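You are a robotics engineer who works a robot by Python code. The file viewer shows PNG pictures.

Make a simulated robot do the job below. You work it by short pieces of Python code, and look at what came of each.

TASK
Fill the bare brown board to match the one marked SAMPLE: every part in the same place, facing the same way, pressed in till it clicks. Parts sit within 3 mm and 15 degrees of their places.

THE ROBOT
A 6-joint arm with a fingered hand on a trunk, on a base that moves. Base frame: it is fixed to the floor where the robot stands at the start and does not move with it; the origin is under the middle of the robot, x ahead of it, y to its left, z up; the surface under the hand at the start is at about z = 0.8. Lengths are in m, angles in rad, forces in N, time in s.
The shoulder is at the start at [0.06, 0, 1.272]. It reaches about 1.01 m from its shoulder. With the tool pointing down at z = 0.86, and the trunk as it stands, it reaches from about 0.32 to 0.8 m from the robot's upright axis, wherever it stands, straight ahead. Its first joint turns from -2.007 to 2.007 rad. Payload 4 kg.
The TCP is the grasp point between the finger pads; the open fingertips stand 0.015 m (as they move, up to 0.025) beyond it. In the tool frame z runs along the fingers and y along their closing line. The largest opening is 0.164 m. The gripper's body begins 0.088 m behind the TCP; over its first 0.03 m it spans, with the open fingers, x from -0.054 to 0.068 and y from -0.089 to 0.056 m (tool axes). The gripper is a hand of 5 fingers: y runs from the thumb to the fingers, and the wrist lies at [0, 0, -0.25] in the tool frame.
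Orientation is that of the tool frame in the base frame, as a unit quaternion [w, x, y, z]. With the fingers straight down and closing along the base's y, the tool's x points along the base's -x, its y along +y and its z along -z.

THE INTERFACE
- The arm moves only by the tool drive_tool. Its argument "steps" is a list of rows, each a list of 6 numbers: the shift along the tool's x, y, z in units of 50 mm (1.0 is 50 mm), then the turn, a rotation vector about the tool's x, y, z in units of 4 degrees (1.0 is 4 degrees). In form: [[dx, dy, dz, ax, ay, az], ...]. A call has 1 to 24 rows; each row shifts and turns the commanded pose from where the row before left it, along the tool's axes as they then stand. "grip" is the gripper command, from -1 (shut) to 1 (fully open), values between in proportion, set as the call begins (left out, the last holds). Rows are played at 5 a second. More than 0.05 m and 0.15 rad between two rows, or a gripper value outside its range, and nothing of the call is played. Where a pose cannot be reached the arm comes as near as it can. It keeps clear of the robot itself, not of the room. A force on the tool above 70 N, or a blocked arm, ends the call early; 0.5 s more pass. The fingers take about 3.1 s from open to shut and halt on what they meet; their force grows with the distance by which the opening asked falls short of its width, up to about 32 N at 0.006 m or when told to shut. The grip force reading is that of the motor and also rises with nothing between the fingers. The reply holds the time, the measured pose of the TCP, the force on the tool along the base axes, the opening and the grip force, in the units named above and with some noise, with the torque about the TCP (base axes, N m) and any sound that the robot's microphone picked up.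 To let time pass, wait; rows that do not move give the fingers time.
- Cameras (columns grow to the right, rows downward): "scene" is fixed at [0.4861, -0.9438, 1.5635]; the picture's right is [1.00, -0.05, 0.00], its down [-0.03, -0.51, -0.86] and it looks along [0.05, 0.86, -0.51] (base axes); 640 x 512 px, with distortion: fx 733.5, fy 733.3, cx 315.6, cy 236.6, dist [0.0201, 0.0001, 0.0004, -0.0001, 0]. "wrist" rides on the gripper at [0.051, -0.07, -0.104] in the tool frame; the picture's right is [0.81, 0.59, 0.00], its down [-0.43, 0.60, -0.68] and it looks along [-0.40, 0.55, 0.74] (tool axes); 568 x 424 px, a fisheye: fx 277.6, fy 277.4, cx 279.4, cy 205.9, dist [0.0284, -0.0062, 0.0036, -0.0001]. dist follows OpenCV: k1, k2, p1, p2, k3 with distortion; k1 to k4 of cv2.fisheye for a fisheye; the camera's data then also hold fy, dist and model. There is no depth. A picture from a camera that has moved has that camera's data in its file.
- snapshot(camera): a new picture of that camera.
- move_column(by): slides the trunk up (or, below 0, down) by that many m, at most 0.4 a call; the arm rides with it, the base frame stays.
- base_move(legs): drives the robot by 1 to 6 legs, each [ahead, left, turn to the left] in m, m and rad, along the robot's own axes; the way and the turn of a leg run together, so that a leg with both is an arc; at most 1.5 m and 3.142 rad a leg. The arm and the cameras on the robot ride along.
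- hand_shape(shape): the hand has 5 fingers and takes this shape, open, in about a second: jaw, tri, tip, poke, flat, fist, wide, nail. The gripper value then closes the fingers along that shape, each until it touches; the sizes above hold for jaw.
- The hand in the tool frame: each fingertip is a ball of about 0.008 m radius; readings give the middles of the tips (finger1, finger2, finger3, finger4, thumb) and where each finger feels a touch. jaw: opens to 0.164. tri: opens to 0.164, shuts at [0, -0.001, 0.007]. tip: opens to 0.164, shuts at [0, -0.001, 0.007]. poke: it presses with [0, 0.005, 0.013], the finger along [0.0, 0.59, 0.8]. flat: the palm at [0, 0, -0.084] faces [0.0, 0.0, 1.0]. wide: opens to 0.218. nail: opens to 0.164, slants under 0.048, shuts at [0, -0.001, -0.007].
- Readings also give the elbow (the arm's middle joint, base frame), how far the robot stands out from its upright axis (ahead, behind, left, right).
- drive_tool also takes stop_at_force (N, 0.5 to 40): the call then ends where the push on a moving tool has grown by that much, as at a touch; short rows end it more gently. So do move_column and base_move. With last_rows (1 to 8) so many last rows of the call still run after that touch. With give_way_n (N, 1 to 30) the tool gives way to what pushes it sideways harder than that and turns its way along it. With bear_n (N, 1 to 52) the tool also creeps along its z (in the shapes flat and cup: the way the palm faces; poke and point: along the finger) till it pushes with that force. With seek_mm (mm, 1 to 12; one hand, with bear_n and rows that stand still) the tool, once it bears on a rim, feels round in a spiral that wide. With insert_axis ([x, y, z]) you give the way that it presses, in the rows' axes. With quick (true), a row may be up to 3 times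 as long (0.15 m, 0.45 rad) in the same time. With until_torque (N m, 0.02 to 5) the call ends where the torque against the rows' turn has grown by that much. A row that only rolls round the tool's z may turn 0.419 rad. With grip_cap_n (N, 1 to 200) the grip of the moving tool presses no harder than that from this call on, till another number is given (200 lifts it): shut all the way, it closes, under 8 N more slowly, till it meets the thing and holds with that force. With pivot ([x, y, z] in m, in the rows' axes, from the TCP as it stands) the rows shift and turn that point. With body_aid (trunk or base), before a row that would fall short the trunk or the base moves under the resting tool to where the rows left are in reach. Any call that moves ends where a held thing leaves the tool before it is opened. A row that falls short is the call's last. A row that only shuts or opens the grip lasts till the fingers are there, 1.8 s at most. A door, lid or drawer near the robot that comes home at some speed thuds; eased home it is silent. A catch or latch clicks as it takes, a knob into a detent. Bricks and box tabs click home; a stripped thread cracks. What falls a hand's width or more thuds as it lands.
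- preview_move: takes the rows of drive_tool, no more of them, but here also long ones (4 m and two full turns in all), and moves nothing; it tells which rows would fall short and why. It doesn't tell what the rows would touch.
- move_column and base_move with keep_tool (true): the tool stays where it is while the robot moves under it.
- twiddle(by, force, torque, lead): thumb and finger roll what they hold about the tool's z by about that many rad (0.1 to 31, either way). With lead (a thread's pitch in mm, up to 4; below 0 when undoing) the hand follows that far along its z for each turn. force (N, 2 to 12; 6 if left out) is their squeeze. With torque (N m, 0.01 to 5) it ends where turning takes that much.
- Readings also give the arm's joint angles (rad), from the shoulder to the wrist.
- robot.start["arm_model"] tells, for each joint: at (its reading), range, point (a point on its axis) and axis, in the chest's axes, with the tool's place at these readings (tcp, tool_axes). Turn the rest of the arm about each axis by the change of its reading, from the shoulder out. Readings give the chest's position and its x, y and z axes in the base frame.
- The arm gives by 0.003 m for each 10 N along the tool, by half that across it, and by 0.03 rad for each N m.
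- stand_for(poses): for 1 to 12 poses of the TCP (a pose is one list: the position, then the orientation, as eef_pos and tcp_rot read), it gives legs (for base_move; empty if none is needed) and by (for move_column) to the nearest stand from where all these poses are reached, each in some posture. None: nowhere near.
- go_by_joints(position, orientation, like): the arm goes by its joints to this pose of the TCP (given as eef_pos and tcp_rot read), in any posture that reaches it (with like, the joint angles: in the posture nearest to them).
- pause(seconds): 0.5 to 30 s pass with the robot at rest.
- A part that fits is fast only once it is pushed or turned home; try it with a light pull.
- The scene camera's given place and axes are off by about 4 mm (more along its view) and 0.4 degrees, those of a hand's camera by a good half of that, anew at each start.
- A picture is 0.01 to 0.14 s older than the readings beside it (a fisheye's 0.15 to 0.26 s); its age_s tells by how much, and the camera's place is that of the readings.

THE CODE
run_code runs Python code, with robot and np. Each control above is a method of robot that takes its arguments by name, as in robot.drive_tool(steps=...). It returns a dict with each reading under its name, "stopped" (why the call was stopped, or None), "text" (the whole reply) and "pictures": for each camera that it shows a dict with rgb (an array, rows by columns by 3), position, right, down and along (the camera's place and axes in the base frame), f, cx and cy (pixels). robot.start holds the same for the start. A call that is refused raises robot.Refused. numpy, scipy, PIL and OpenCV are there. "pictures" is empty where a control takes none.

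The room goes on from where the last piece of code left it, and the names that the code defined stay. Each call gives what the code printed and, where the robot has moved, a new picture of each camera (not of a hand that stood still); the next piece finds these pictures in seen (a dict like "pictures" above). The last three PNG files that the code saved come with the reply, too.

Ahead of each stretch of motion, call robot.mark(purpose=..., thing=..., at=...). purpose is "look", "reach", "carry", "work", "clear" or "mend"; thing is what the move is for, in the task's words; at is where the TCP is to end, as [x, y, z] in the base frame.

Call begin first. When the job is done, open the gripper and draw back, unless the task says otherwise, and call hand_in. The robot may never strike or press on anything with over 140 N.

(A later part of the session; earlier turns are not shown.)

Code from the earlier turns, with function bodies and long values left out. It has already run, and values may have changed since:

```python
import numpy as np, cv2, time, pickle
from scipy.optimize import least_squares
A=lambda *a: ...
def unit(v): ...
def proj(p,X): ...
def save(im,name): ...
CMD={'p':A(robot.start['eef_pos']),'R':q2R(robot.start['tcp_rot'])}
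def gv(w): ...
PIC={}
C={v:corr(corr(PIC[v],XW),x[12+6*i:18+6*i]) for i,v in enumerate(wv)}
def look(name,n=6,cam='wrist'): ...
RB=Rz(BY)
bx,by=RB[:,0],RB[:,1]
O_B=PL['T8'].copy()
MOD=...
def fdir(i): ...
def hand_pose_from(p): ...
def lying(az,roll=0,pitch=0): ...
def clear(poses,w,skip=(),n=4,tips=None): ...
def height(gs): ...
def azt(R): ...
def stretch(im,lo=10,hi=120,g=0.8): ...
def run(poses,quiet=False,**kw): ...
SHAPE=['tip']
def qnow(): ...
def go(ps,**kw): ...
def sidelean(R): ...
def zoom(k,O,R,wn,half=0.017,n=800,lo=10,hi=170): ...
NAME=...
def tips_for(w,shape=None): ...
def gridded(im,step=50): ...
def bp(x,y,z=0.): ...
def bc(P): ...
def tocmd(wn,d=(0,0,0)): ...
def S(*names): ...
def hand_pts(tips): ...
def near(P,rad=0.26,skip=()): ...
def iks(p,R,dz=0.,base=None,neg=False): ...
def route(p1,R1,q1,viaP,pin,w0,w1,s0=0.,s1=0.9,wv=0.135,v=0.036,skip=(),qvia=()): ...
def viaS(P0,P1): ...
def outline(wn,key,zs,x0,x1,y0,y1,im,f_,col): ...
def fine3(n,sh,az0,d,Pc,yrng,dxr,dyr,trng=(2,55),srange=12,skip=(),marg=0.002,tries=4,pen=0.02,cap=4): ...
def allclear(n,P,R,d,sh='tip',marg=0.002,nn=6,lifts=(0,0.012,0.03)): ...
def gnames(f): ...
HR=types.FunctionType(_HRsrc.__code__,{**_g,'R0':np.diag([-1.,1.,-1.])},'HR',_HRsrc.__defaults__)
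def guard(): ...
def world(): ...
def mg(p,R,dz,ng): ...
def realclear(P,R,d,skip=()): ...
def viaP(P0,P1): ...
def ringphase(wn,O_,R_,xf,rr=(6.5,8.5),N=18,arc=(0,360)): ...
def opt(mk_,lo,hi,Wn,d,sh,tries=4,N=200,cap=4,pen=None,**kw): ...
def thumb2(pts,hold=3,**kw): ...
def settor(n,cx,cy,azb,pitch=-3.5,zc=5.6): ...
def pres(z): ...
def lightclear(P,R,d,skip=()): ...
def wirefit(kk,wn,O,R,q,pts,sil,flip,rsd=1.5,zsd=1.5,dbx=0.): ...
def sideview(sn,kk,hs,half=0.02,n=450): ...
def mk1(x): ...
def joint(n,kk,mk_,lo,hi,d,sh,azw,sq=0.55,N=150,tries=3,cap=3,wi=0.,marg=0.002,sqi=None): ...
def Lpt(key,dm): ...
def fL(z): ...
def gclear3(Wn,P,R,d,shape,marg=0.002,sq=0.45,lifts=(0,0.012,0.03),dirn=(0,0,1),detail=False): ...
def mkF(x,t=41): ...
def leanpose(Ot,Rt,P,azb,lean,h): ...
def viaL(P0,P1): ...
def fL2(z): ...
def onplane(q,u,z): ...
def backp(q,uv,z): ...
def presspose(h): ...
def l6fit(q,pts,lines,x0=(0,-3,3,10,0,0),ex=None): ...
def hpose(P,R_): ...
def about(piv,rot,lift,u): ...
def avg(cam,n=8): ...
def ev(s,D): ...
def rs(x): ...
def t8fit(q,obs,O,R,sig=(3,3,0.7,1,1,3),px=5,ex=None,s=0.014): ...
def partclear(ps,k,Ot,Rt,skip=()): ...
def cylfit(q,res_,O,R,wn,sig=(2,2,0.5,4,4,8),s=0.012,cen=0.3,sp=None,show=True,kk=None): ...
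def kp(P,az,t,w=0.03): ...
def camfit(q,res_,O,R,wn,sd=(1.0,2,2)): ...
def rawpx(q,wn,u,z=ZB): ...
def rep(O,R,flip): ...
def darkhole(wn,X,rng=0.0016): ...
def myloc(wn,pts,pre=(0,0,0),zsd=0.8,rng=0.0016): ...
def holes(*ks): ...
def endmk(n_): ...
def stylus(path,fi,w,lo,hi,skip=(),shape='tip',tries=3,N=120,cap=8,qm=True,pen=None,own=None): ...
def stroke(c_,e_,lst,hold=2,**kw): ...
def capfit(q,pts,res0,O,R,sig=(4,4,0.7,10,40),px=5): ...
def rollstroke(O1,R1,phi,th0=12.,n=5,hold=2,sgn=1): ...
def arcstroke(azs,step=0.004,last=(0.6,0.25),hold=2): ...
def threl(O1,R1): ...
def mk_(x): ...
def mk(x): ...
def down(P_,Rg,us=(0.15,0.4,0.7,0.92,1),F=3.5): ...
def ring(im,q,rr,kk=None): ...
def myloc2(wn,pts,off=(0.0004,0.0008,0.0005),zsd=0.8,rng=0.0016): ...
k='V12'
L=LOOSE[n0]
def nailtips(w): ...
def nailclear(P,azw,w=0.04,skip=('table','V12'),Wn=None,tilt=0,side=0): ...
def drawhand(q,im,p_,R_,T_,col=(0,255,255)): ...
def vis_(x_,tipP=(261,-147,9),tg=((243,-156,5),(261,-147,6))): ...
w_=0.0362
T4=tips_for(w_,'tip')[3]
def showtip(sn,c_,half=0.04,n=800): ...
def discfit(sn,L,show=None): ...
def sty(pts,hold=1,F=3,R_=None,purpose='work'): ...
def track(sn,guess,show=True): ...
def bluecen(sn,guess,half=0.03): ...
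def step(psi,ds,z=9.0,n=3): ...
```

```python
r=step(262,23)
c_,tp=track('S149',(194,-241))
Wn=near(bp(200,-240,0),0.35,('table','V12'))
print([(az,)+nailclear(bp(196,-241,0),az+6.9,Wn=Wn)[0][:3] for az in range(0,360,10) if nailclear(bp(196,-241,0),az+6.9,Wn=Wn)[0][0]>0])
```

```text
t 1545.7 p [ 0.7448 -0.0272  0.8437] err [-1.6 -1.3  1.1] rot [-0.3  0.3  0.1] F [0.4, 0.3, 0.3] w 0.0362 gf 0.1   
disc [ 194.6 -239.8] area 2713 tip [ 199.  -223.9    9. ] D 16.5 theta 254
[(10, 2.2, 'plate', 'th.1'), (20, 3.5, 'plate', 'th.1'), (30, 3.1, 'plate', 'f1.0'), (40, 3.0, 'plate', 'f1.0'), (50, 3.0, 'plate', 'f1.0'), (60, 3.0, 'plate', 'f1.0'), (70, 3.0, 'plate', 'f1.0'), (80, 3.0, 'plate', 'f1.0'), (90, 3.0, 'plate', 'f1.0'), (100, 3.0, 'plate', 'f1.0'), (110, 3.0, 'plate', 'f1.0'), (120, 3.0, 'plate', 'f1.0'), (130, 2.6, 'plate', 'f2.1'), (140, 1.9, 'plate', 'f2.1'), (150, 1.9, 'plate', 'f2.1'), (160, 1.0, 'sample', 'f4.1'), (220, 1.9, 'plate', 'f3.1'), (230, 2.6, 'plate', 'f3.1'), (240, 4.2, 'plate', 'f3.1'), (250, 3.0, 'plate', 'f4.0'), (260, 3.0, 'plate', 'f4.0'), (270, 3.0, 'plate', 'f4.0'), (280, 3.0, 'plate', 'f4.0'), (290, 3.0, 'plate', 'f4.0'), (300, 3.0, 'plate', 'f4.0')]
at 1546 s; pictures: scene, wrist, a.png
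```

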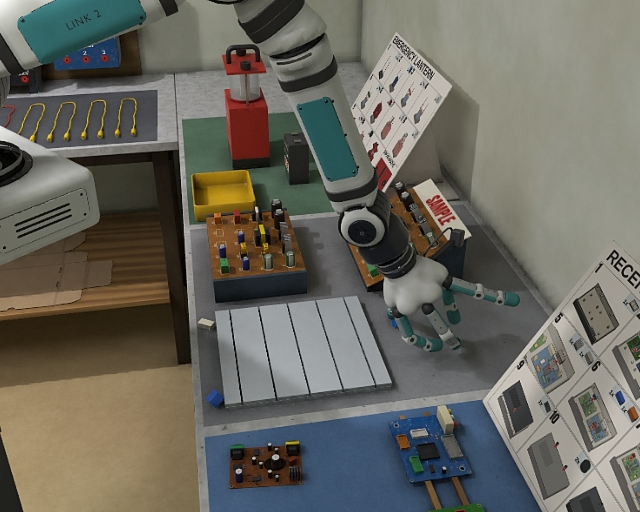

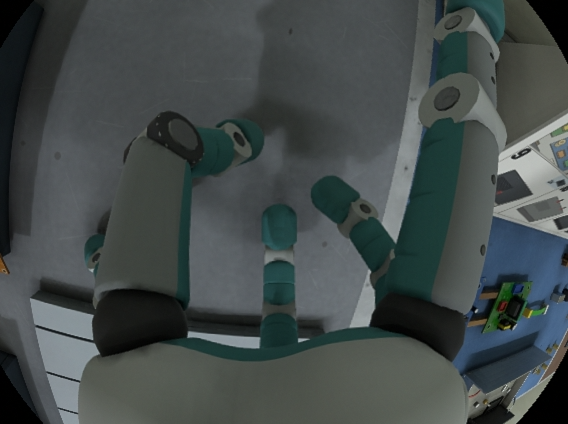

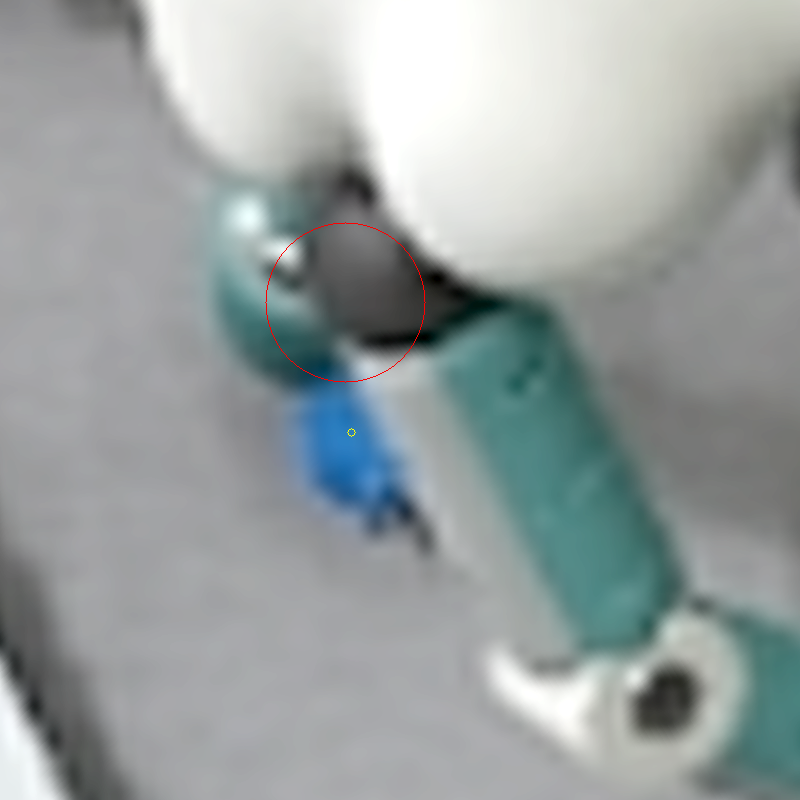

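```python
for n_,p_ in PIC.items():
    if 'tips' in p_ and n_[0]=='W' and p_['tips'][1,2]<0.003 and p_['tips'][4,2]<0.003:
        print(n_,np.round(p_['tips']*1e3,1).tolist(),'tcp',np.round(bc(p_['tcp']),1),np.round(azt(p_['R'])))
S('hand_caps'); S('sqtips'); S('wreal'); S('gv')
```

```text
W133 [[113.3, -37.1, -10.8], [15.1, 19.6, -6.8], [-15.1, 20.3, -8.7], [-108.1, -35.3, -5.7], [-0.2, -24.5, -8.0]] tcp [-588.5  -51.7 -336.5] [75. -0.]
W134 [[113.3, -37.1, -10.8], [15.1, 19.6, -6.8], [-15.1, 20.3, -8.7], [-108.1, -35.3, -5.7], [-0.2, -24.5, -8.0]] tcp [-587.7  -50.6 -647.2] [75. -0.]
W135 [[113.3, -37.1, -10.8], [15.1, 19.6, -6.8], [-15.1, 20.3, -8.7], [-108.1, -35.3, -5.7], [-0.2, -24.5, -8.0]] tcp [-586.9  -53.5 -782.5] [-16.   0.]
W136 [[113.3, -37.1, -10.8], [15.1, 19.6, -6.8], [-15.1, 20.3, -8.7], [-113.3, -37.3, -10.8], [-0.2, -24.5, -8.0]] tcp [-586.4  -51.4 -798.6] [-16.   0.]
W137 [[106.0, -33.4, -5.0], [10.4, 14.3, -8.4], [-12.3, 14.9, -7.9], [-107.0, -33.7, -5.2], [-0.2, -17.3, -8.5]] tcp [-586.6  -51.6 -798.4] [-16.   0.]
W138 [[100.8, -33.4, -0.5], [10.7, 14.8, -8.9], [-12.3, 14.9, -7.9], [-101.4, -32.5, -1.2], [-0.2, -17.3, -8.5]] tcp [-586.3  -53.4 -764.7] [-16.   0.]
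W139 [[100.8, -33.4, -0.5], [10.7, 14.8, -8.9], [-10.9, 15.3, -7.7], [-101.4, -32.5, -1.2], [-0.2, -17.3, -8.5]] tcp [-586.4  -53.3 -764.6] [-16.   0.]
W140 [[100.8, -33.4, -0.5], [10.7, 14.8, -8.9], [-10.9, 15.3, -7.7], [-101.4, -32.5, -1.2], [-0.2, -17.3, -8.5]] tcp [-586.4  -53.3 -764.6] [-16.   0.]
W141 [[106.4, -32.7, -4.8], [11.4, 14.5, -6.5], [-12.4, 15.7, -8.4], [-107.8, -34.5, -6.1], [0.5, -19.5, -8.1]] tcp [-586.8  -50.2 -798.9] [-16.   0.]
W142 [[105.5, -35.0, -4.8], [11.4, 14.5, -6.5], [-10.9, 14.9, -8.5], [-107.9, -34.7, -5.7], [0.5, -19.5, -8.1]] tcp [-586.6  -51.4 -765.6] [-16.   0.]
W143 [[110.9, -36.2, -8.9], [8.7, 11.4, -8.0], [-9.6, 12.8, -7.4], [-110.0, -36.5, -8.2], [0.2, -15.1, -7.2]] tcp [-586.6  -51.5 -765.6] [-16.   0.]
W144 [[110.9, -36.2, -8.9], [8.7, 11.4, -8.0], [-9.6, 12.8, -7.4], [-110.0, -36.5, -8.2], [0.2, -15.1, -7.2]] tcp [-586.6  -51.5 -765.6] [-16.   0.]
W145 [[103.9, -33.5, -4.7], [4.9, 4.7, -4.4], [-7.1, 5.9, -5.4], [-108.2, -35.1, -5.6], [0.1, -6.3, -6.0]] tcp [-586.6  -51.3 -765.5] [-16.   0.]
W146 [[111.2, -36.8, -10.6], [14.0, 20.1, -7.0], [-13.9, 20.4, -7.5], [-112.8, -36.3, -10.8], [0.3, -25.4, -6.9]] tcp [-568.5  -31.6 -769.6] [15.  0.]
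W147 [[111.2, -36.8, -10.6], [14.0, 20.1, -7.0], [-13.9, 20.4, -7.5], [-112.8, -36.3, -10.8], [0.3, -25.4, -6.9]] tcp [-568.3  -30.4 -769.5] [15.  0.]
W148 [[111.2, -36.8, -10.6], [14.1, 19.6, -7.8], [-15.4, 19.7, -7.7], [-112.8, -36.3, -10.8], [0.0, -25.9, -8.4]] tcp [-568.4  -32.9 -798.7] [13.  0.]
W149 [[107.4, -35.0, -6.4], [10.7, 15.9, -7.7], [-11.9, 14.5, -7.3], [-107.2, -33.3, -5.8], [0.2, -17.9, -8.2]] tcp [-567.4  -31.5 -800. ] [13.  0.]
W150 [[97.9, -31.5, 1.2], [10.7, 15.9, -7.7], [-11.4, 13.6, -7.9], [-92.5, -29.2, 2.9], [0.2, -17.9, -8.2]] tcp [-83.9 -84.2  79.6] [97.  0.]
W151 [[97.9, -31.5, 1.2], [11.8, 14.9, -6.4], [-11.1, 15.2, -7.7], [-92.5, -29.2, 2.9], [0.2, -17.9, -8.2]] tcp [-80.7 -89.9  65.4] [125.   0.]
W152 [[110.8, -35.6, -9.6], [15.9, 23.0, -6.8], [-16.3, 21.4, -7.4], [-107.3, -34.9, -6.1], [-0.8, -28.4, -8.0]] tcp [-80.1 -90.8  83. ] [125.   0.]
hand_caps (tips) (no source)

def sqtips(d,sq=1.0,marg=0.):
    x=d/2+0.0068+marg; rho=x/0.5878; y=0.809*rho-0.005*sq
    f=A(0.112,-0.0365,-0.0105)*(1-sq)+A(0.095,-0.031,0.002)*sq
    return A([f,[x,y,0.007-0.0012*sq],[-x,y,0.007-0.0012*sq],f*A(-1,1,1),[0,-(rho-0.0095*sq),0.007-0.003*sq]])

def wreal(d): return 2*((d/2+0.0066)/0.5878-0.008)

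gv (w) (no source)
at 1546 s; pictures: none, as the robot has not moved
```

```python
SHAPE[0]='nail'
def drawhand2(wn,sc=2.2):
    p=C[wn]; im=cv2.resize(stretch(p['rgb'],5,200,0.8),None,fx=sc,fy=sc,interpolation=cv2.INTER_CUBIC); hp,hR=hand_pose_from(p); P_,r_,nm=hand_pts(PIC[wn]['tips']); X=hp+P_@hR.T
    for u,x_,rr,n_ in zip(proj(p,X),X,r_,nm):
        if n_[:2] in('f2','f3','th') and np.isfinite(u).all(): cv2.circle(im,(int(u[0]*sc),int(u[1]*sc)),int(sc*rr*277/np.linalg.norm(x_-p['position'])),(255,255,0),1)
    return im
save(drawhand2('W146'),'a.png')
P_,r_,nm=hand_pts(PIC['W146']['tips'])
for p__,rr,n_ in zip(P_,r_,nm):
    if n_[:2]=='th': print(n_,np.round(p__*1e3),round(rr*1e3,1),end='; ')
SHAPE[0]='tip'; print()
P_,r_,nm=hand_pts(tips_for(0.036,'tip'))
for p__,rr,n_ in zip(P_,r_,nm):
    if n_[:2]=='th': print(n_,np.round(p__*1e3),round(rr*1e3,1),end='; ')
save(cv2.resize(stretch(PIC['W149']['rgb'],5,200,0.8),None,fx=2.2,fy=2.2,interpolation=cv2.INTER_CUBIC),'b.png')
```

```text
th.0 [  0. -25.  -7.] 8.0; th.0 [  0. -29. -10.] 9.0; th.0 [  0. -33. -14.] 9.0; th.0 [  0. -37. -17.] 9.0; th.0 [  0. -41. -21.] 9.0; th.1 [  0. -41. -21.] 11.5; th.1 [  0. -48. -27.] 11.5; th.1 [  0. -55. -33.] 11.5; th.1 [  0. -62. -39.] 11.5; th.1 [  0. -69. -45.] 11.5; th.2 [  0. -69. -45.] 12.0; th.2 [  0. -62. -56.] 12.0; th.2 [  0. -56. -67.] 12.0; th.2 [  0. -49. -77.] 12.0; th.2 [  0. -43. -88.] 12.0; 
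th.0 [  0. -26.   7.] 8.0; th.0 [  0. -29.   3.] 9.0; th.0 [  0. -32.  -2.] 9.0; th.0 [  0. -35.  -6.] 9.0; th.0 [  0. -38. -10.] 9.0; th.1 [  0. -38. -10.] 11.5; th.1 [  0. -43. -18.] 11.5; th.1 [  0. -48. -25.] 11.5; th.1 [  0. -54. -33.] 11.5; th.1 [  0. -59. -41.] 11.5; th.2 [  0. -59. -41.] 12.0; th.2 [  0. -55. -52.] 12.0; th.2 [  0. -51. -64.] 12.0; th.2 [  0. -47. -76.] 12.0; th.2 [  0. -43. -88.] 12.0; th.n [ -4. -26.  15.] 1.0; th.n [  4. -26.  15.] 1.0;
at 1546 s; pictures: a.png, b.png
```

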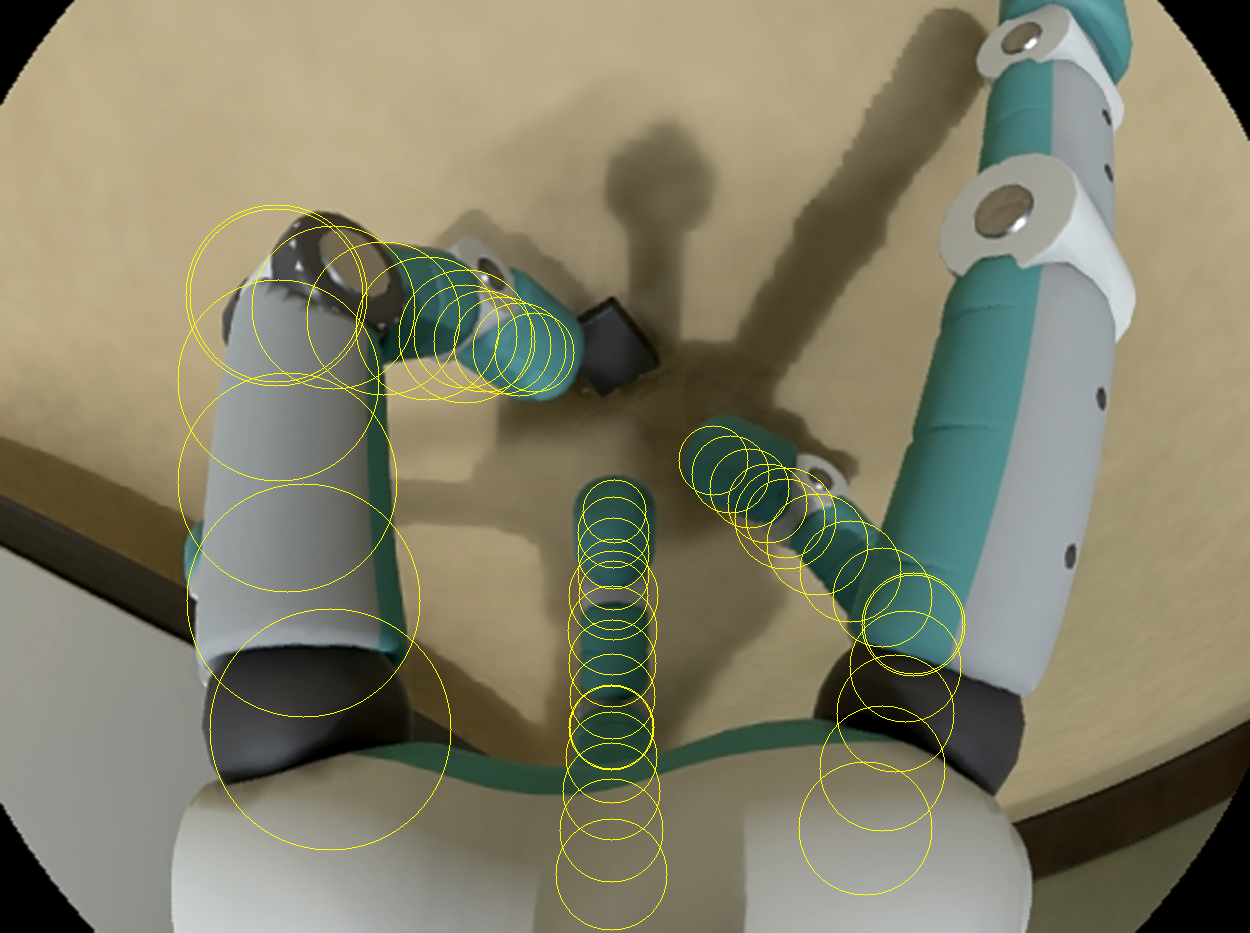

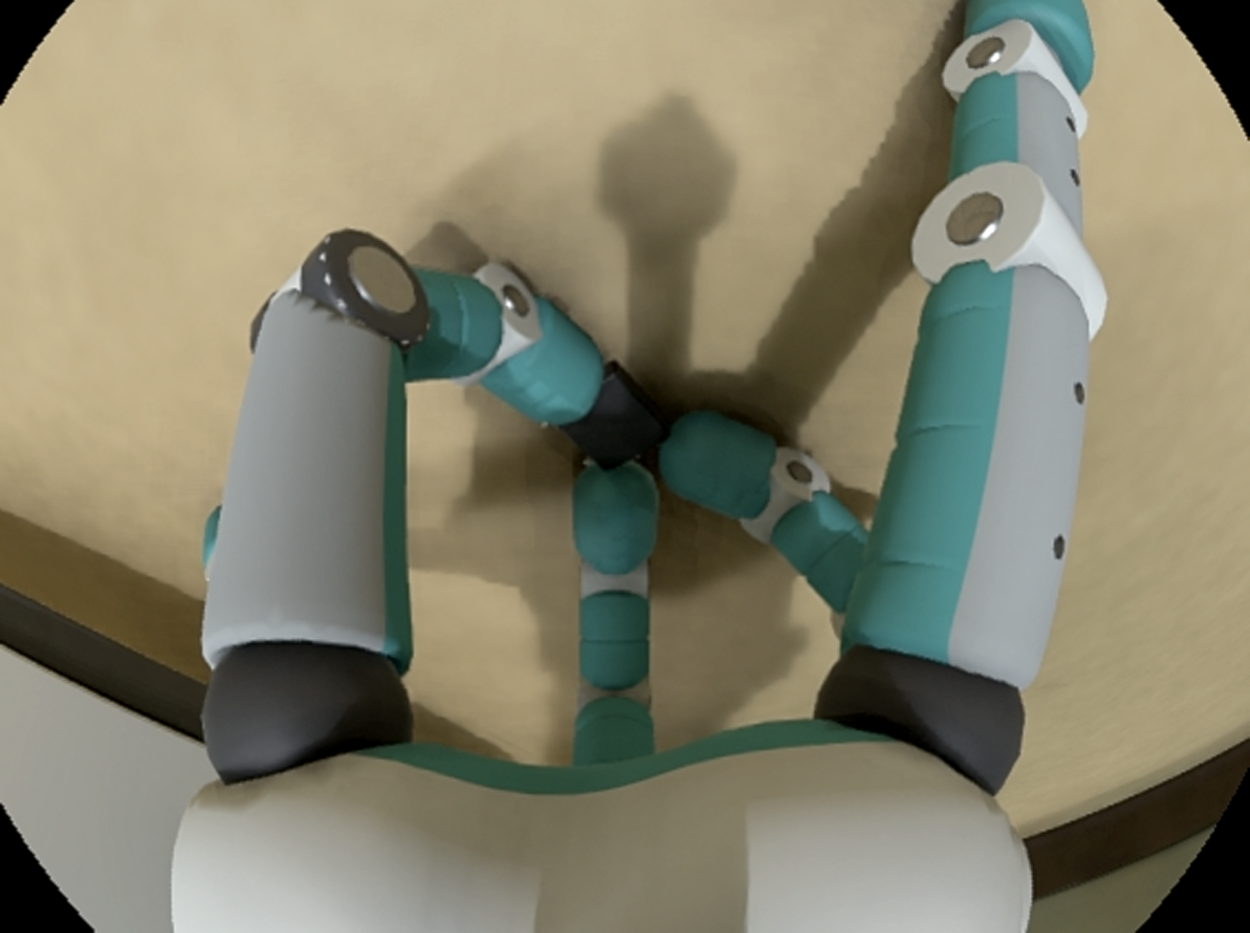

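```python
def nailpts(rho=0.0185,sq=(0,1)):
    P_=[];r_=[];nm=[]
    for i,nn in ((1,'f2'),(2,'f3'),(4,'th')):
        e=fdir(i); J=[(rho,-0.0077),(rho+0.020,-0.0145),(rho+0.044,-0.041),(0.043,-0.088)]
        for j,(rr0,rr1) in enumerate(((0.008,0.0105),(0.011,0.012),(0.013,0.013))):
            for u in np.linspace(0,1,5):
                a=A(J[j])*(1-u)+A(J[j+1])*u; P_.append(e*a[0]+A(0,0,a[1])); r_.append(rr0*(1-u)+rr1*u); nm.append(nn+'.%d'%j)
    for s_ in sq:
        T_=tips_for(0.03,'tip'); a=A(0.113,-0.037,-0.0108)*(1-s_)+A(0.093,-0.030,0.003)*s_; T_[0]=a; T_[3]=a*A(-1,1,1); Q,rq,nq=hand_pts(T_)
        for q_,r__,n_ in zip(Q,rq,nq):
            if n_[:2] in('f1','f4','bo','ca'): P_.append(q_); r_.append(r__+(0.001 if n_[-1]=='0' else 0)); nm.append(n_)
    return np.array(P_),np.array(r_),nm
def nailclear(P,azw,Wn,rhos=(0.0185,0.027),sq=(0,0.5,1),side=0,tilt=0):
    out={}
    for rho in rhos:
        Pp_,r_,nm=nailpts(rho,sq); X=P+(Pp_-A(0,0,0.0025))@HR(azw,tilt,side).T
        for kk,f in Wn.items():
            e=f(X)-r_; i=e.argmin(); out[kk]=min(out.get(kk,(99,)),(round(float(e[i])*1e3,1),kk,nm[i]))
    return sorted(out.values())[:2]
Wn=near(bp(-80,93,60),0.3,('table','V12','bJ16'))
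print('J16',[(az,)+nailclear(bp(-79,93,61),az+6.9,Wn)[0] for az in list(range(80,140,5))+list(range(225,285,5))])
print({kk:round(height(MOD[kk]['g']),1) for kk in MOD})
```

```text
J16 [(80, -6.3, 'bD7', 'f4.0'), (85, -9.0, 'bC2', 'f4.0'), (90, -10.8, 'bC2', 'f4.0'), (95, -3.4, 'bC2', 'f4.0'), (100, -4.2, 'bC1', 'f4.0'), (105, -13.5, 'bC1', 'f4.0'), (110, -13.5, 'bC1', 'f4.0'), (115, -5.8, 'bC1', 'f4.0'), (120, 3.4, 'bL6', 'f4.0'), (125, 6.0, 'board', 'f4.0'), (130, 8.4, 'board', 'f4.0'), (135, 7.3, 'bC11', 'th.0'), (225, -5.7, 'bD7', 'f1.0'), (230, -10.6, 'bC2', 'f1.0'), (235, -9.3, 'bC2', 'f1.0'), (240, -1.0, 'bC2', 'f1.0'), (245, -6.6, 'bC1', 'f1.0'), (250, -13.5, 'bC1', 'f1.0'), (255, -11.9, 'bC1', 'f1.0'), (260, -3.3, 'bC1', 'f1.0'), (265, 4.1, 'bL6', 'f1.0'), (270, 6.1, 'board', 'f1.0'), (275, 9.0, 'board', 'f1.0'), (280, 6.9, 'bC11', 'f2.0')]
{'C1': 34.2, 'C5': 24.8, 'C13': 21.3, 'Q3': 30, 'L6': 21.2, 'D7': 18, 'T8': 27.4, 'L9': 25.3, 'C11': 18.3, 'V12': np.float64(20.2), 'J16': 15.5, 'F17': np.float64(13.4), 'K18': np.float64(15.6), 'J20': 15.5, 'C2': 34.2, 'C10': 24.8, 'C15': 21.3, 'C19': 21.3, 'Q4': 30, 'L14': 25.3}
at 1546 s; pictures: none, as the robot has not moved
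```

```python
def setdisc(x,y,az):
    Rr=lying(az+6.9,0); Rr=np.c_[A(0,0,1),np.cross(Rr[:,2],A(0,0,1)),Rr[:,2]]; L.update(O=bp(x,y,2.8)-Rr[:,2]*0.0112,R=Rr)
setdisc(197.5,-240.5,103); print(np.round(RB.T@L['R'],2),np.linalg.det(L['R']))
Wn=near(bp(250,-280,0),0.35,('table','V12'))
for xy in ((255,-285),(265,-285),(272,-290),(280,-290)):
    print(xy,[(az,)+nailclear(bp(*xy,0),az+6.9,Wn)[0][:2] for az in (25,35,45,55,65)])
for P_,az in ((bp(272,-290,2.5),45),(bp(-79,93,63.5),132),(bp(-79,93,90),132),(bp(-60,-50,90),105),(bp(80,-200,90),80)):
    q_,m=iks(P_,HR(az,0,0)); print(np.round(q_,2),round(m,2))
wv_=0.025; pinc=A(0,0.002,0.007)
for az in (135,142,150):
  for tl in (0,-2):
    R_=HR(az+6.9,tl,0); p_=bp(197.5,-240.5,9.3)-R_@pinc; print(az,tl,clear([(p_,R_)],wv_,skip=('V12','table'),n=2),mg(p_,R_,0,False))
```

```text
[[ 0.    0.97 -0.22]
 [ 0.    0.22  0.97]
 [ 1.    0.    0.  ]] 0.9999999999999999
(255, -285) [(25, 17.9, 'plate'), (35, 4.0, 'plate'), (45, -6.9, 'plate'), (55, -10.2, 'plate'), (65, -10.2, 'plate')]
(265, -285) [(25, 27.9, 'plate'), (35, 14.0, 'plate'), (45, 3.1, 'plate'), (55, -4.6, 'plate'), (65, -8.9, 'plate')]
(272, -290) [(25, 26.8, 'poster2'), (35, 21.0, 'plate'), (45, 10.1, 'plate'), (55, 2.4, 'plate'), (65, -1.9, 'plate')]
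(280, -290) [(25, 26.8, 'poster2'), (35, 29.0, 'plate'), (45, 18.1, 'plate'), (55, 10.4, 'plate'), (65, 6.1, 'plate')]
[ 0.63  1.35  0.    1.03 -0.    0.76 -0.63] 0.65
[-0.25  0.91  0.    1.79 -0.    0.44 -1.26] 0.77
[-0.25  0.85  0.    1.82 -0.    0.47 -1.26] 0.74
[-0.01  0.73  0.    2.12 -0.    0.3  -1.04] 0.45
[ 0.43  0.81  0.    1.92 -0.    0.42 -1.04] 0.65
135 0 [(4.3, 'plate', 'f1.0', 0), (25.3, 'sample', 'f3.2', 0)] 0.76(q6)
135 -2 [(2.9, 'plate', 'f1.0', 0), (26.8, 'sample', 'f3.2', 0)] 0.71(q6)
142 0 [(9.2, 'plate', 'f1.0', 0), (25.4, 'sample', 'f4.1', 0)] 0.64(q6)
142 -2 [(8.6, 'plate', 'f1.0', 0), (26.9, 'sample', 'f4.1', 0)] 0.60(q6)
150 0 [(11.3, 'plate', 'f2.1', 0), (14.6, 'sample', 'f4.1', 0)] 0.50(q6)
150 -2 [(12.2, 'plate', 'f2.1', 0), (16.0, 'sample', 'f4.1', 0)] 0.47(q6)
at 1546 s; pictures: none, as the robot has not moved
```

```python
azr=146; R1=HR(azr+6.9,0,0); wv_=0.026
p1=bp(197.5,-240.5,9.3+13)-R1@pinc; q1,m=iks(p1,R1); print(np.round(q1,2),np.round(qnow(),2))
Pa=CMD['p']+CMD['R']@pinc; Pb=p1+R1@pinc; print(np.round(bc(Pa)))
ps=route(p1,R1,q1,[(0.12,Pa+A(0,0,0.016)+by*0.002-bx*0.003),(0.5,0.5*(Pa+Pb)+A(0,0,0.022)-by*0.004),(0.85,Pb+A(0,0,0.012)+bx*0.005-by*0.006)],pinc,w_,wv_,s0=0.08,s1=0.9,wv=0.135,v=0.03)
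for p_,R_ in ps: print(np.round(bc(p_+R_@T4)),np.round(azt(R_)),round(sidelean(R_)),end=' | ')
```

```text
[ 0.55  1.13  0.    1.43 -0.    0.58 -2.43] [ 0.65  1.06  0.    1.72 -2.77  0.24 -1.27]
[ 260. -323.   37.]
16 rows every row is in reach [(-3.5, 'sample', 'f4.1', 10), (7.8, 'V12', 'f4.0', 0), (10.9, 'table', 'f4.0', 0), (13.2, 'sC10', 'f4.1', 10)]
[ 198. -223.   19.] [-126.   19.] 29 | [ 204. -217.   25.] [-131.   20.] 29 | [ 213. -208.   27.] [-138.   21.] 28 | [ 220. -198.   28.] [-145.   21.] 28 | [ 227. -188.   29.] [-151.   21.] 27 | [ 234. -178.   31.] [-158.   21.] 26 | [ 242. -170.   34.] [-164.   20.] 24 | [ 251. -165.   38.] [-171.   19.] 21 | [ 258. -160.   40.] [-177.   18.] 18 | [ 265. -157.   43.] [178.  15.] 15 | [ 272. -156.   45.] [172.  13.] 12 | [ 278. -157.   46.] [167.  10.] 9 | [ 285. -161.   48.] [162.   7.] 5 | [ 291. -167.   49.] [157.   3.] 2 | [ 295. -173.   49.] [153.   0.] 0 | [ 292. -169.   40.] [153.  -0.] 0 |
at 1546 s; pictures: scene, wrist
```

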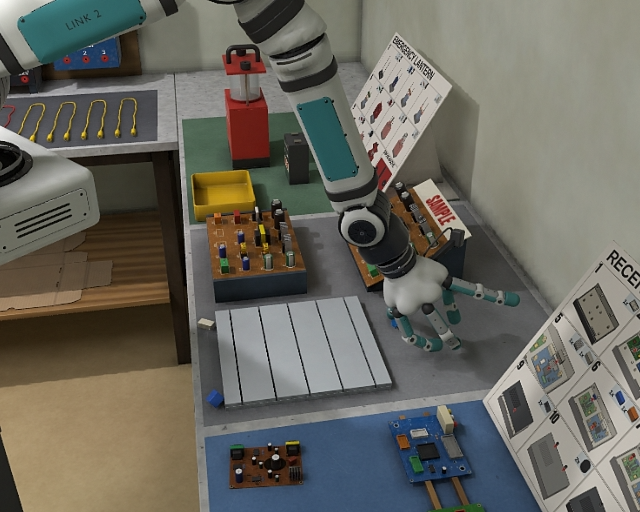

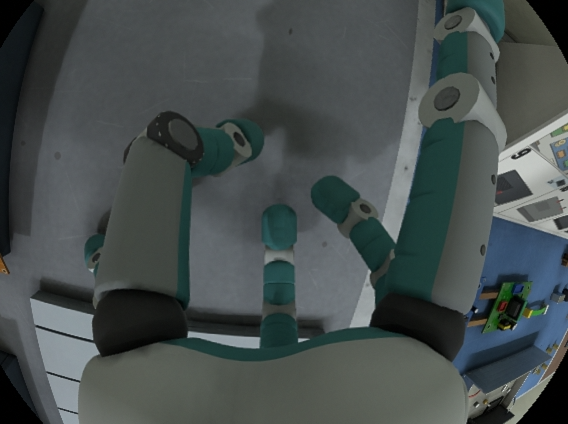

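```python
azr=144; R1=HR(azr+6.9,0,0)
p1=bp(197.5,-241.5,9.3+10)-R1@pinc; q1,m=iks(p1,R1); Pb=p1+R1@pinc
ps=route(p1,R1,q1,[(0.12,Pa+A(0,0,0.016)+by*0.002-bx*0.003),(0.5,bp(232,-300,46)),(0.82,bp(208,-266,27))],pinc,w_,wv_,s0=0.08,s1=0.85,wv=0.135,v=0.03)
print(clear([ps[-1]],wv_,n=4))
for p_,R_ in ps: print(np.round(bc(p_+R_@T4)),np.round(bc(p_+R_@pinc)),end=' | ')
```

```text
16 rows every row is in reach [(7.4, 'V12', 'f3.n', 14), (10.5, 'table', 'f2.n', 15), (17.2, 'plate', 'f2.1', 15), (20.0, 'sample', 'f4.1', 15)]
[(8.8, 'V12', 'f3.0', 0), (10.5, 'table', 'f2.n', 0), (17.2, 'plate', 'f2.1', 0), (20.0, 'sample', 'f4.1', 0)]
[ 198. -223.   19.] [ 258. -322.   48.] | [ 205. -216.   26.] [ 256. -321.   53.] | [ 215. -208.   27.] [ 253. -319.   53.] | [ 225. -201.   27.] [ 249. -315.   52.] | [ 235. -194.   28.] [ 244. -311.   50.] | [ 245. -189.   29.] [ 239. -307.   49.] | [ 254. -185.   31.] [ 234. -302.   47.] | [ 264. -184.   34.] [ 230. -298.   45.] | [ 273. -183.   36.] [ 226. -292.   42.] | [ 281. -183.   38.] [ 221. -287.   38.] | [ 288. -184.   40.] [ 217. -281.   35.] | [ 294. -187.   41.] [ 213. -275.   32.] | [ 299. -191.   43.] [ 210. -270.   29.] | [ 304. -196.   44.] [ 207. -264.   26.] | [ 299. -184.   40.] [ 201. -250.   22.] | [ 294. -174.   37.] [ 198. -242.   19.] |
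at 1546 s; pictures: scene, wrist
```

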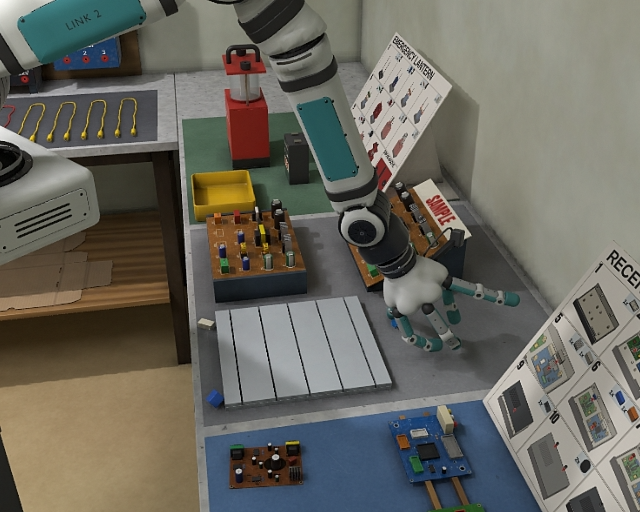

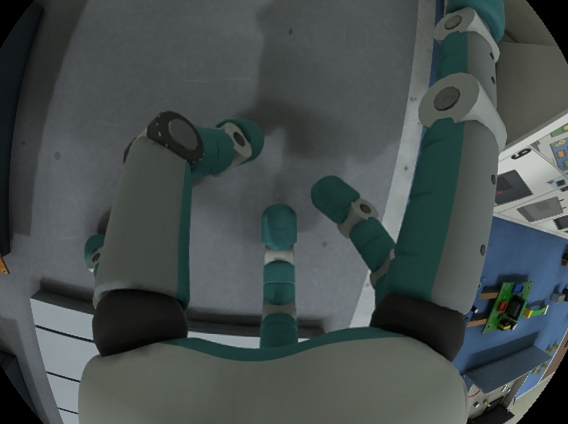

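```python
robot.mark(purpose='reach',thing=NAME[k],at=list(ps[-1][0]))
r=go(ps+[ps[-1]]*2,grip=gv(wv_))
look('W297',6); tocmd('W297',d=(0,0,0.001))
QQ,im=zoom(k,L['O'],L['R'],'W297',half=0.028,n=900,lo=5,hi=190)
save(np.concatenate([gridded(QQ['rgb']),im],1),'a.png')
```

```text
t 1549.5 p [0.6782 0.044  0.8267] err [-1.4 -0.9  1.4] rot [-0.2  0.   0. ] F [-0.06, 0.15, -0.36] w 0.0277 gf 0.1   
  q [0.55, 1.126, 0.0, 1.44, -0.003, 0.576, -2.396]
moved [ 2.5 -0.6  1.8] [0. 0. 1.]
at 1550 s; pictures: scene, wrist, a.png
```

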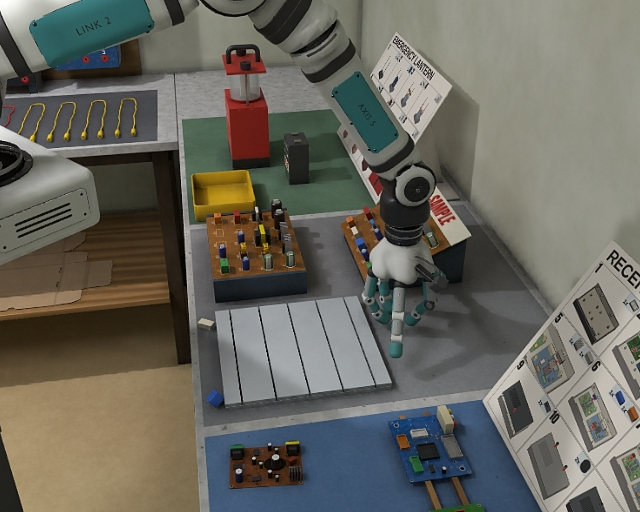

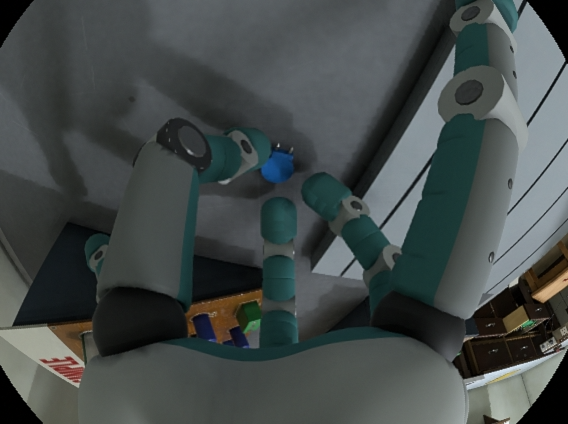

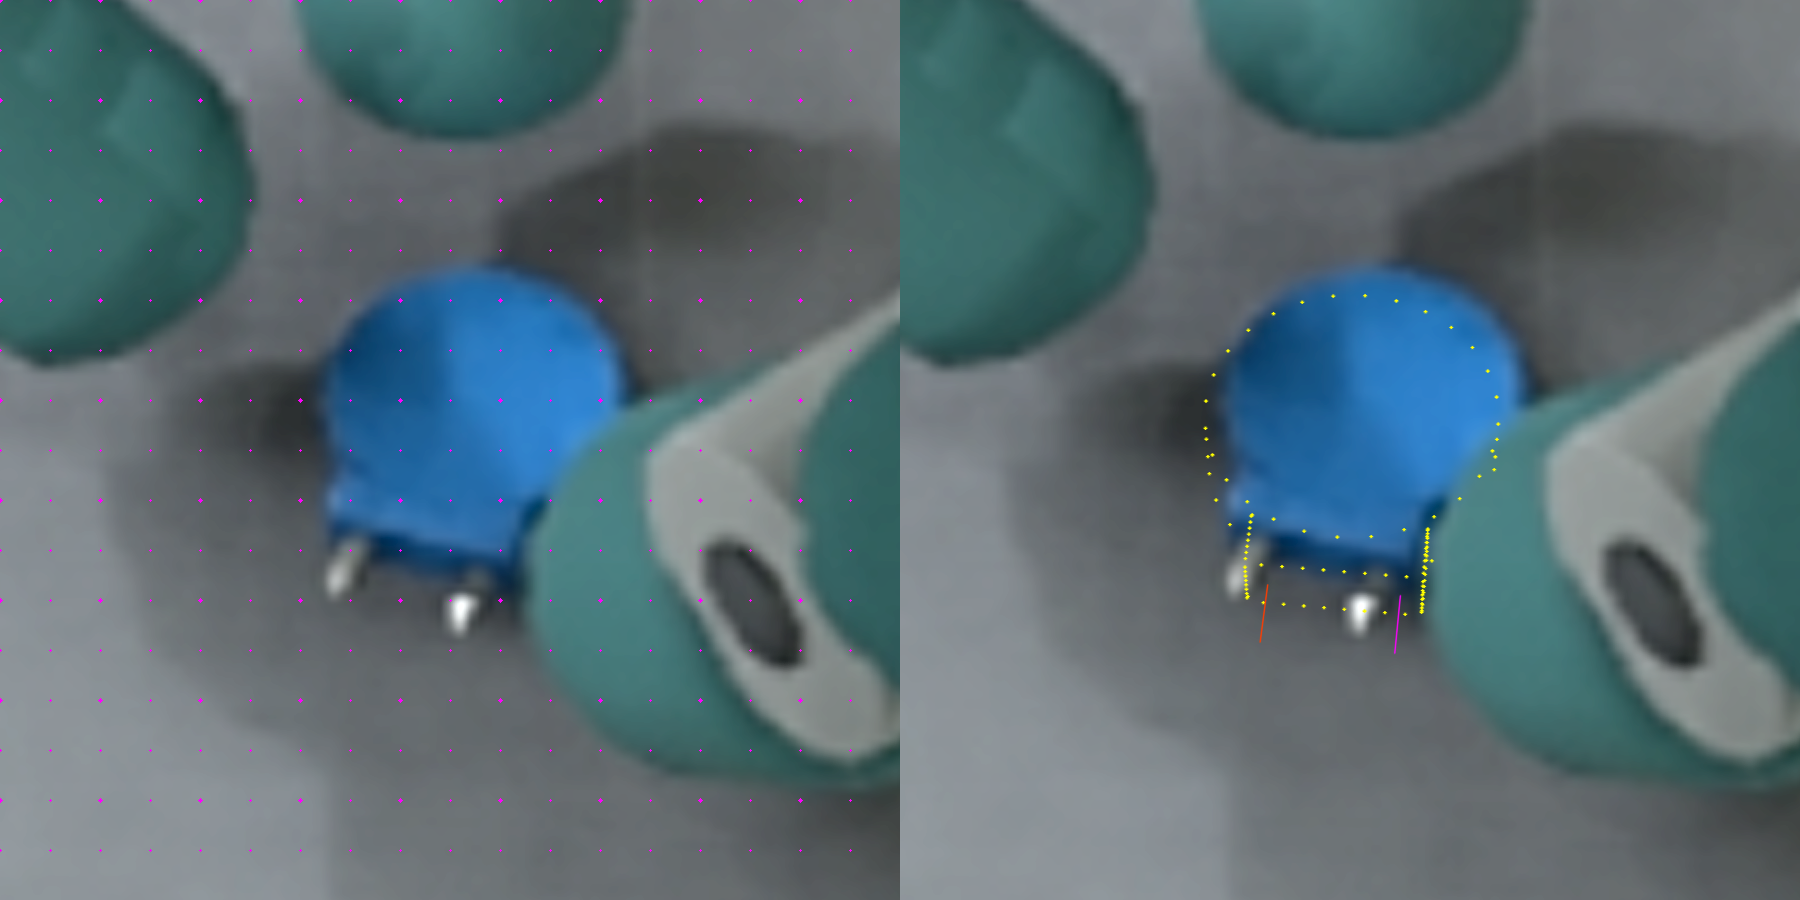

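```python
def vres(q,O,R,rim=(),pts=(),r=9.04,zc=11.2,xf=2.55,sd=4.):
    th=np.linspace(0,2*np.pi,241); Pl=proj(q,O+np.c_[0*th+xf,r*np.cos(th),zc+r*np.sin(th)]/1e3@R.T); a,b=Pl[:-1],Pl[1:]; dd=b-a; out=[]
    for u in rim:
        u=A(u); t=np.clip(((u-a)*dd).sum(1)/(dd*dd).sum(1),0,1); e=u-(a+t[:,None]*dd); i=np.linalg.norm(e,axis=1).argmin(); out.append((dd[i,0]*e[i,1]-dd[i,1]*e[i,0])/np.linalg.norm(dd[i])/sd)
    for X,u in pts: out+=list((proj(q,(O+R@A(X)/1e3)[None])[0]-A(u))/sd)
    return np.array(out)
rim=[(328,390),(345,340),(385,298),(475,267),(570,298),(612,345),(625,385)]
def f_(x):
    setdisc(x[0],x[1],x[2]); L['O']=L['O']+A(0,0,x[7]/1e3); r,zc,hw,pl=x[3:7]
    return np.r_[vres(QQ,L['O'],L['R'],rim,[((2.4,-hw,0),(330,513)),((2.4,hw,0),(512,555)),((-2.4,hw,0),(515,592)),((0,-4,-pl),(333,592)),((0,4,-pl),(458,628))],r=r,zc=zc),(r-9.04)/0.3,x[7]/1.,(pl-4)/0.5]
so=least_squares(f_,A(197.5,-240.5,103,9.04,11.2,5.3,4,0)); print(np.round(so.x,2),np.round(so.fun,1))
```

```text
[ 198.33 -237.92   90.58    9.1    11.06    5.75    4.29   -0.09] [ 0.4 -0.6 -0.6  0.6 -0.1 -0.1  0.5  0.  -1.7  0.1  0.4 -1.   1.3  0.6  0.2  1.1  0.1  0.2 -0.1  0.6]
at 1550 s; pictures: none, as the robot has not moved
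```

```python
f_(so.x); MOD[k]['g']=[('b',-2.4,2.4,-5.7,5.7,0,3.7),('d',9.08,11.1,5.1)]
c0=A(198.3,-237.9); e_=-bc(O_B+CMD['R'][:,1])[:2]/1e3; e_=unit(RB.T@-CMD['R'][:,1])[:2]; print(np.round(e_,2))
Rr_=CMD['R']; pinc=A(0,0.003,0.007); cur=bc(CMD['p']+Rr_@pinc); print(np.round(cur,1))
pts=[(*(0.35*cur[:2]+0.65*c0),16.5),(*c0,12.5),(*c0,9.8),(*(c0+e_*2),9.0)]+[(*(c0+e_*s_),9.0) for s_ in (7,17,30,44,58,68,73)]
ps=[(bp(*x_)-Rr_@pinc,Rr_) for x_ in pts]; print(clear(ps,0.0277,skip=('V12','table'),n=3))
robot.mark(purpose='work',thing=NAME[k],at=list(ps[-1][0]))
r=run(ps+[ps[-1]],stop_at_force=4)
look('W298',6); tocmd('W298',d=(0,0,0.001))
setdisc(*(c0+e_*70),90.6)
QQ,im=zoom(k,L['O'],L['R'],'W298',half=0.028,n=900,lo=5,hi=190)
save(np.concatenate([gridded(QQ['rgb']),im],1),'a.png')
```

```text
[ 0.81 -0.59]
[ 196.7 -240.9   19.3]
[(11.7, 'plate', 'f2.1', 2), (19.4, 'sample', 'f4.1', 0), (29.5, 'stand', 'f4.0', 1)]
t 1553.6 p [0.7423 0.0113 0.8168] err [-2.3 -1.3  1.8] rot [-0.3  0.2  0. ] F [-0.5, 0.1, -1.2] w 0.0277 gf 0.0   
moved [-0.5  0.  -0.2] [0. 0. 1.]
at 1554 s; pictures: scene, wrist, a.png
```

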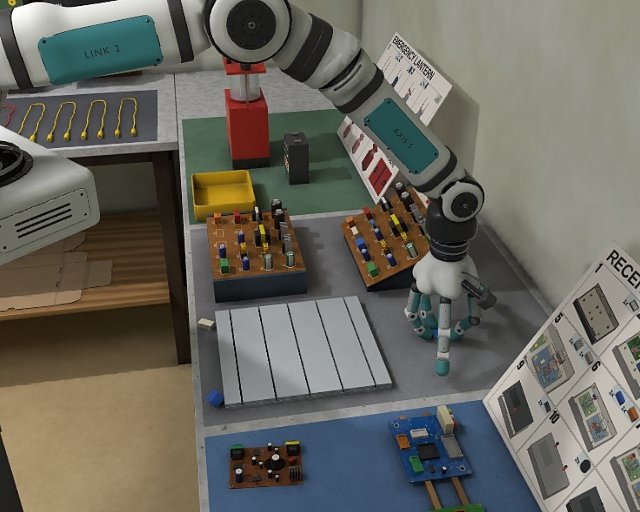

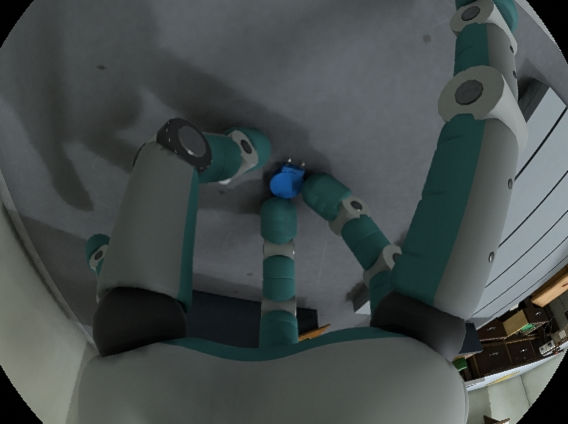

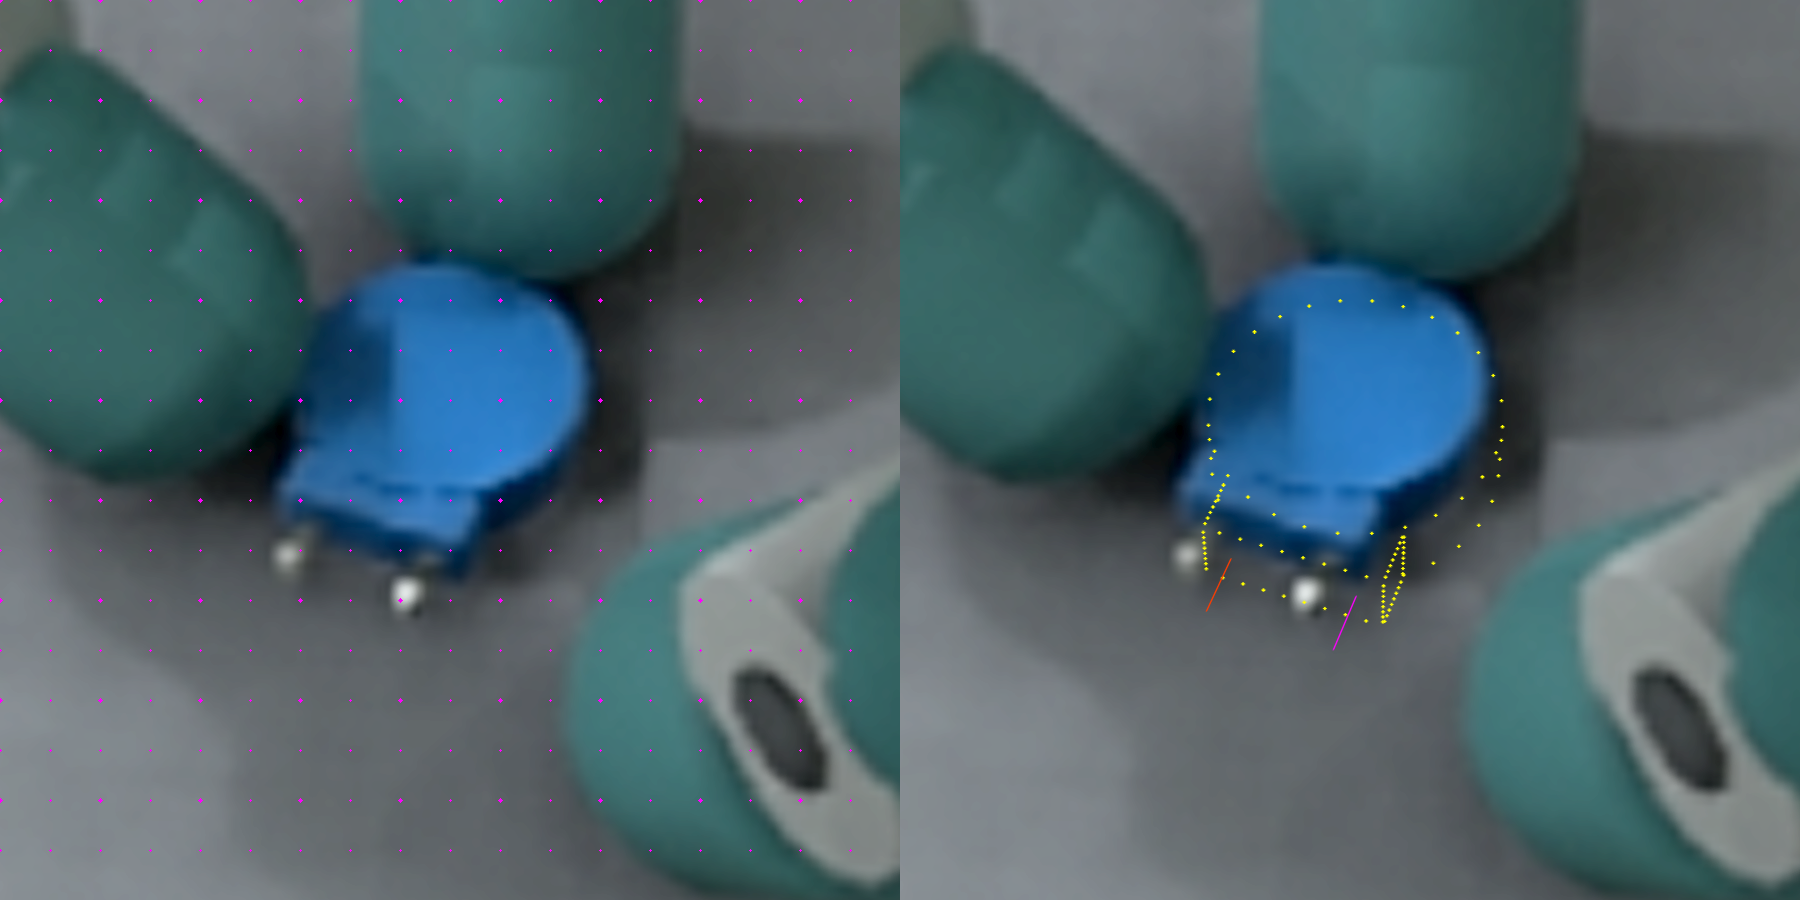

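```python
def discfit(q,rim,pts,x0,zsd=1.):
    def f_(x):
        setdisc(x[0],x[1],x[2]); L['O']=L['O']+A(0,0,x[3]/1e3); return np.r_[vres(q,L['O'],L['R'],rim,pts,r=9.08,zc=11.1),x[3]/zsd]
    so=least_squares(f_,np.r_[x0,0]); f_(so.x); print(np.round(so.x,1),np.round(so.fun,1)); return so.x
xd=discfit(QQ,[(345,298),(420,262),(555,305),(588,370),(570,440),(520,478)],[((2.4,-5.7,0),(280,492)),((2.4,5.7,0),(466,540)),((-2.4,5.7,0),(464,578)),((0,-4,-4),(286,558)),((0,4,-4),(404,597))],(254,-279,90))
azn=xd[2]-62; Wn=near(bp(250,-280,0),0.35,('table','V12')); print(azn,nailclear(bp(xd[0],xd[1],0),azn+6.9,Wn))
pl=[(CMD['p']+A(0,0,h)-RB@A(e_[0],e_[1],0)*b_,CMD['R']) for h,b_ in ((0.003,0.0012),(0.012,0.002),(0.024,0.002))]
SHAPE[0]='tip'; print('open',clear([pl[-1]],0.164,skip=('V12',),n=4))
```

```text
[ 253.2 -276.4   88.1   -0.1] [-0.9  0.8 -0.1 -0.1  0.9  0.8  1.6 -2.9 -1.2 -0.2 -0.8  1.4  0.2  1.1  1.3  1.9 -0.1]
26.06881064161722 [(14.4, 'plate', 'f1.0'), (26.9, 'sample', 'f1.0')]
open [(20.2, 'plate', 'f2.0', 0), (24.2, 'table', 'f2.n', 0), (33.6, 'sample', 'f3.0', 0), (54.1, 'pcb', 'f1.0', 0)]
at 1554 s; pictures: none, as the robot has not moved
```

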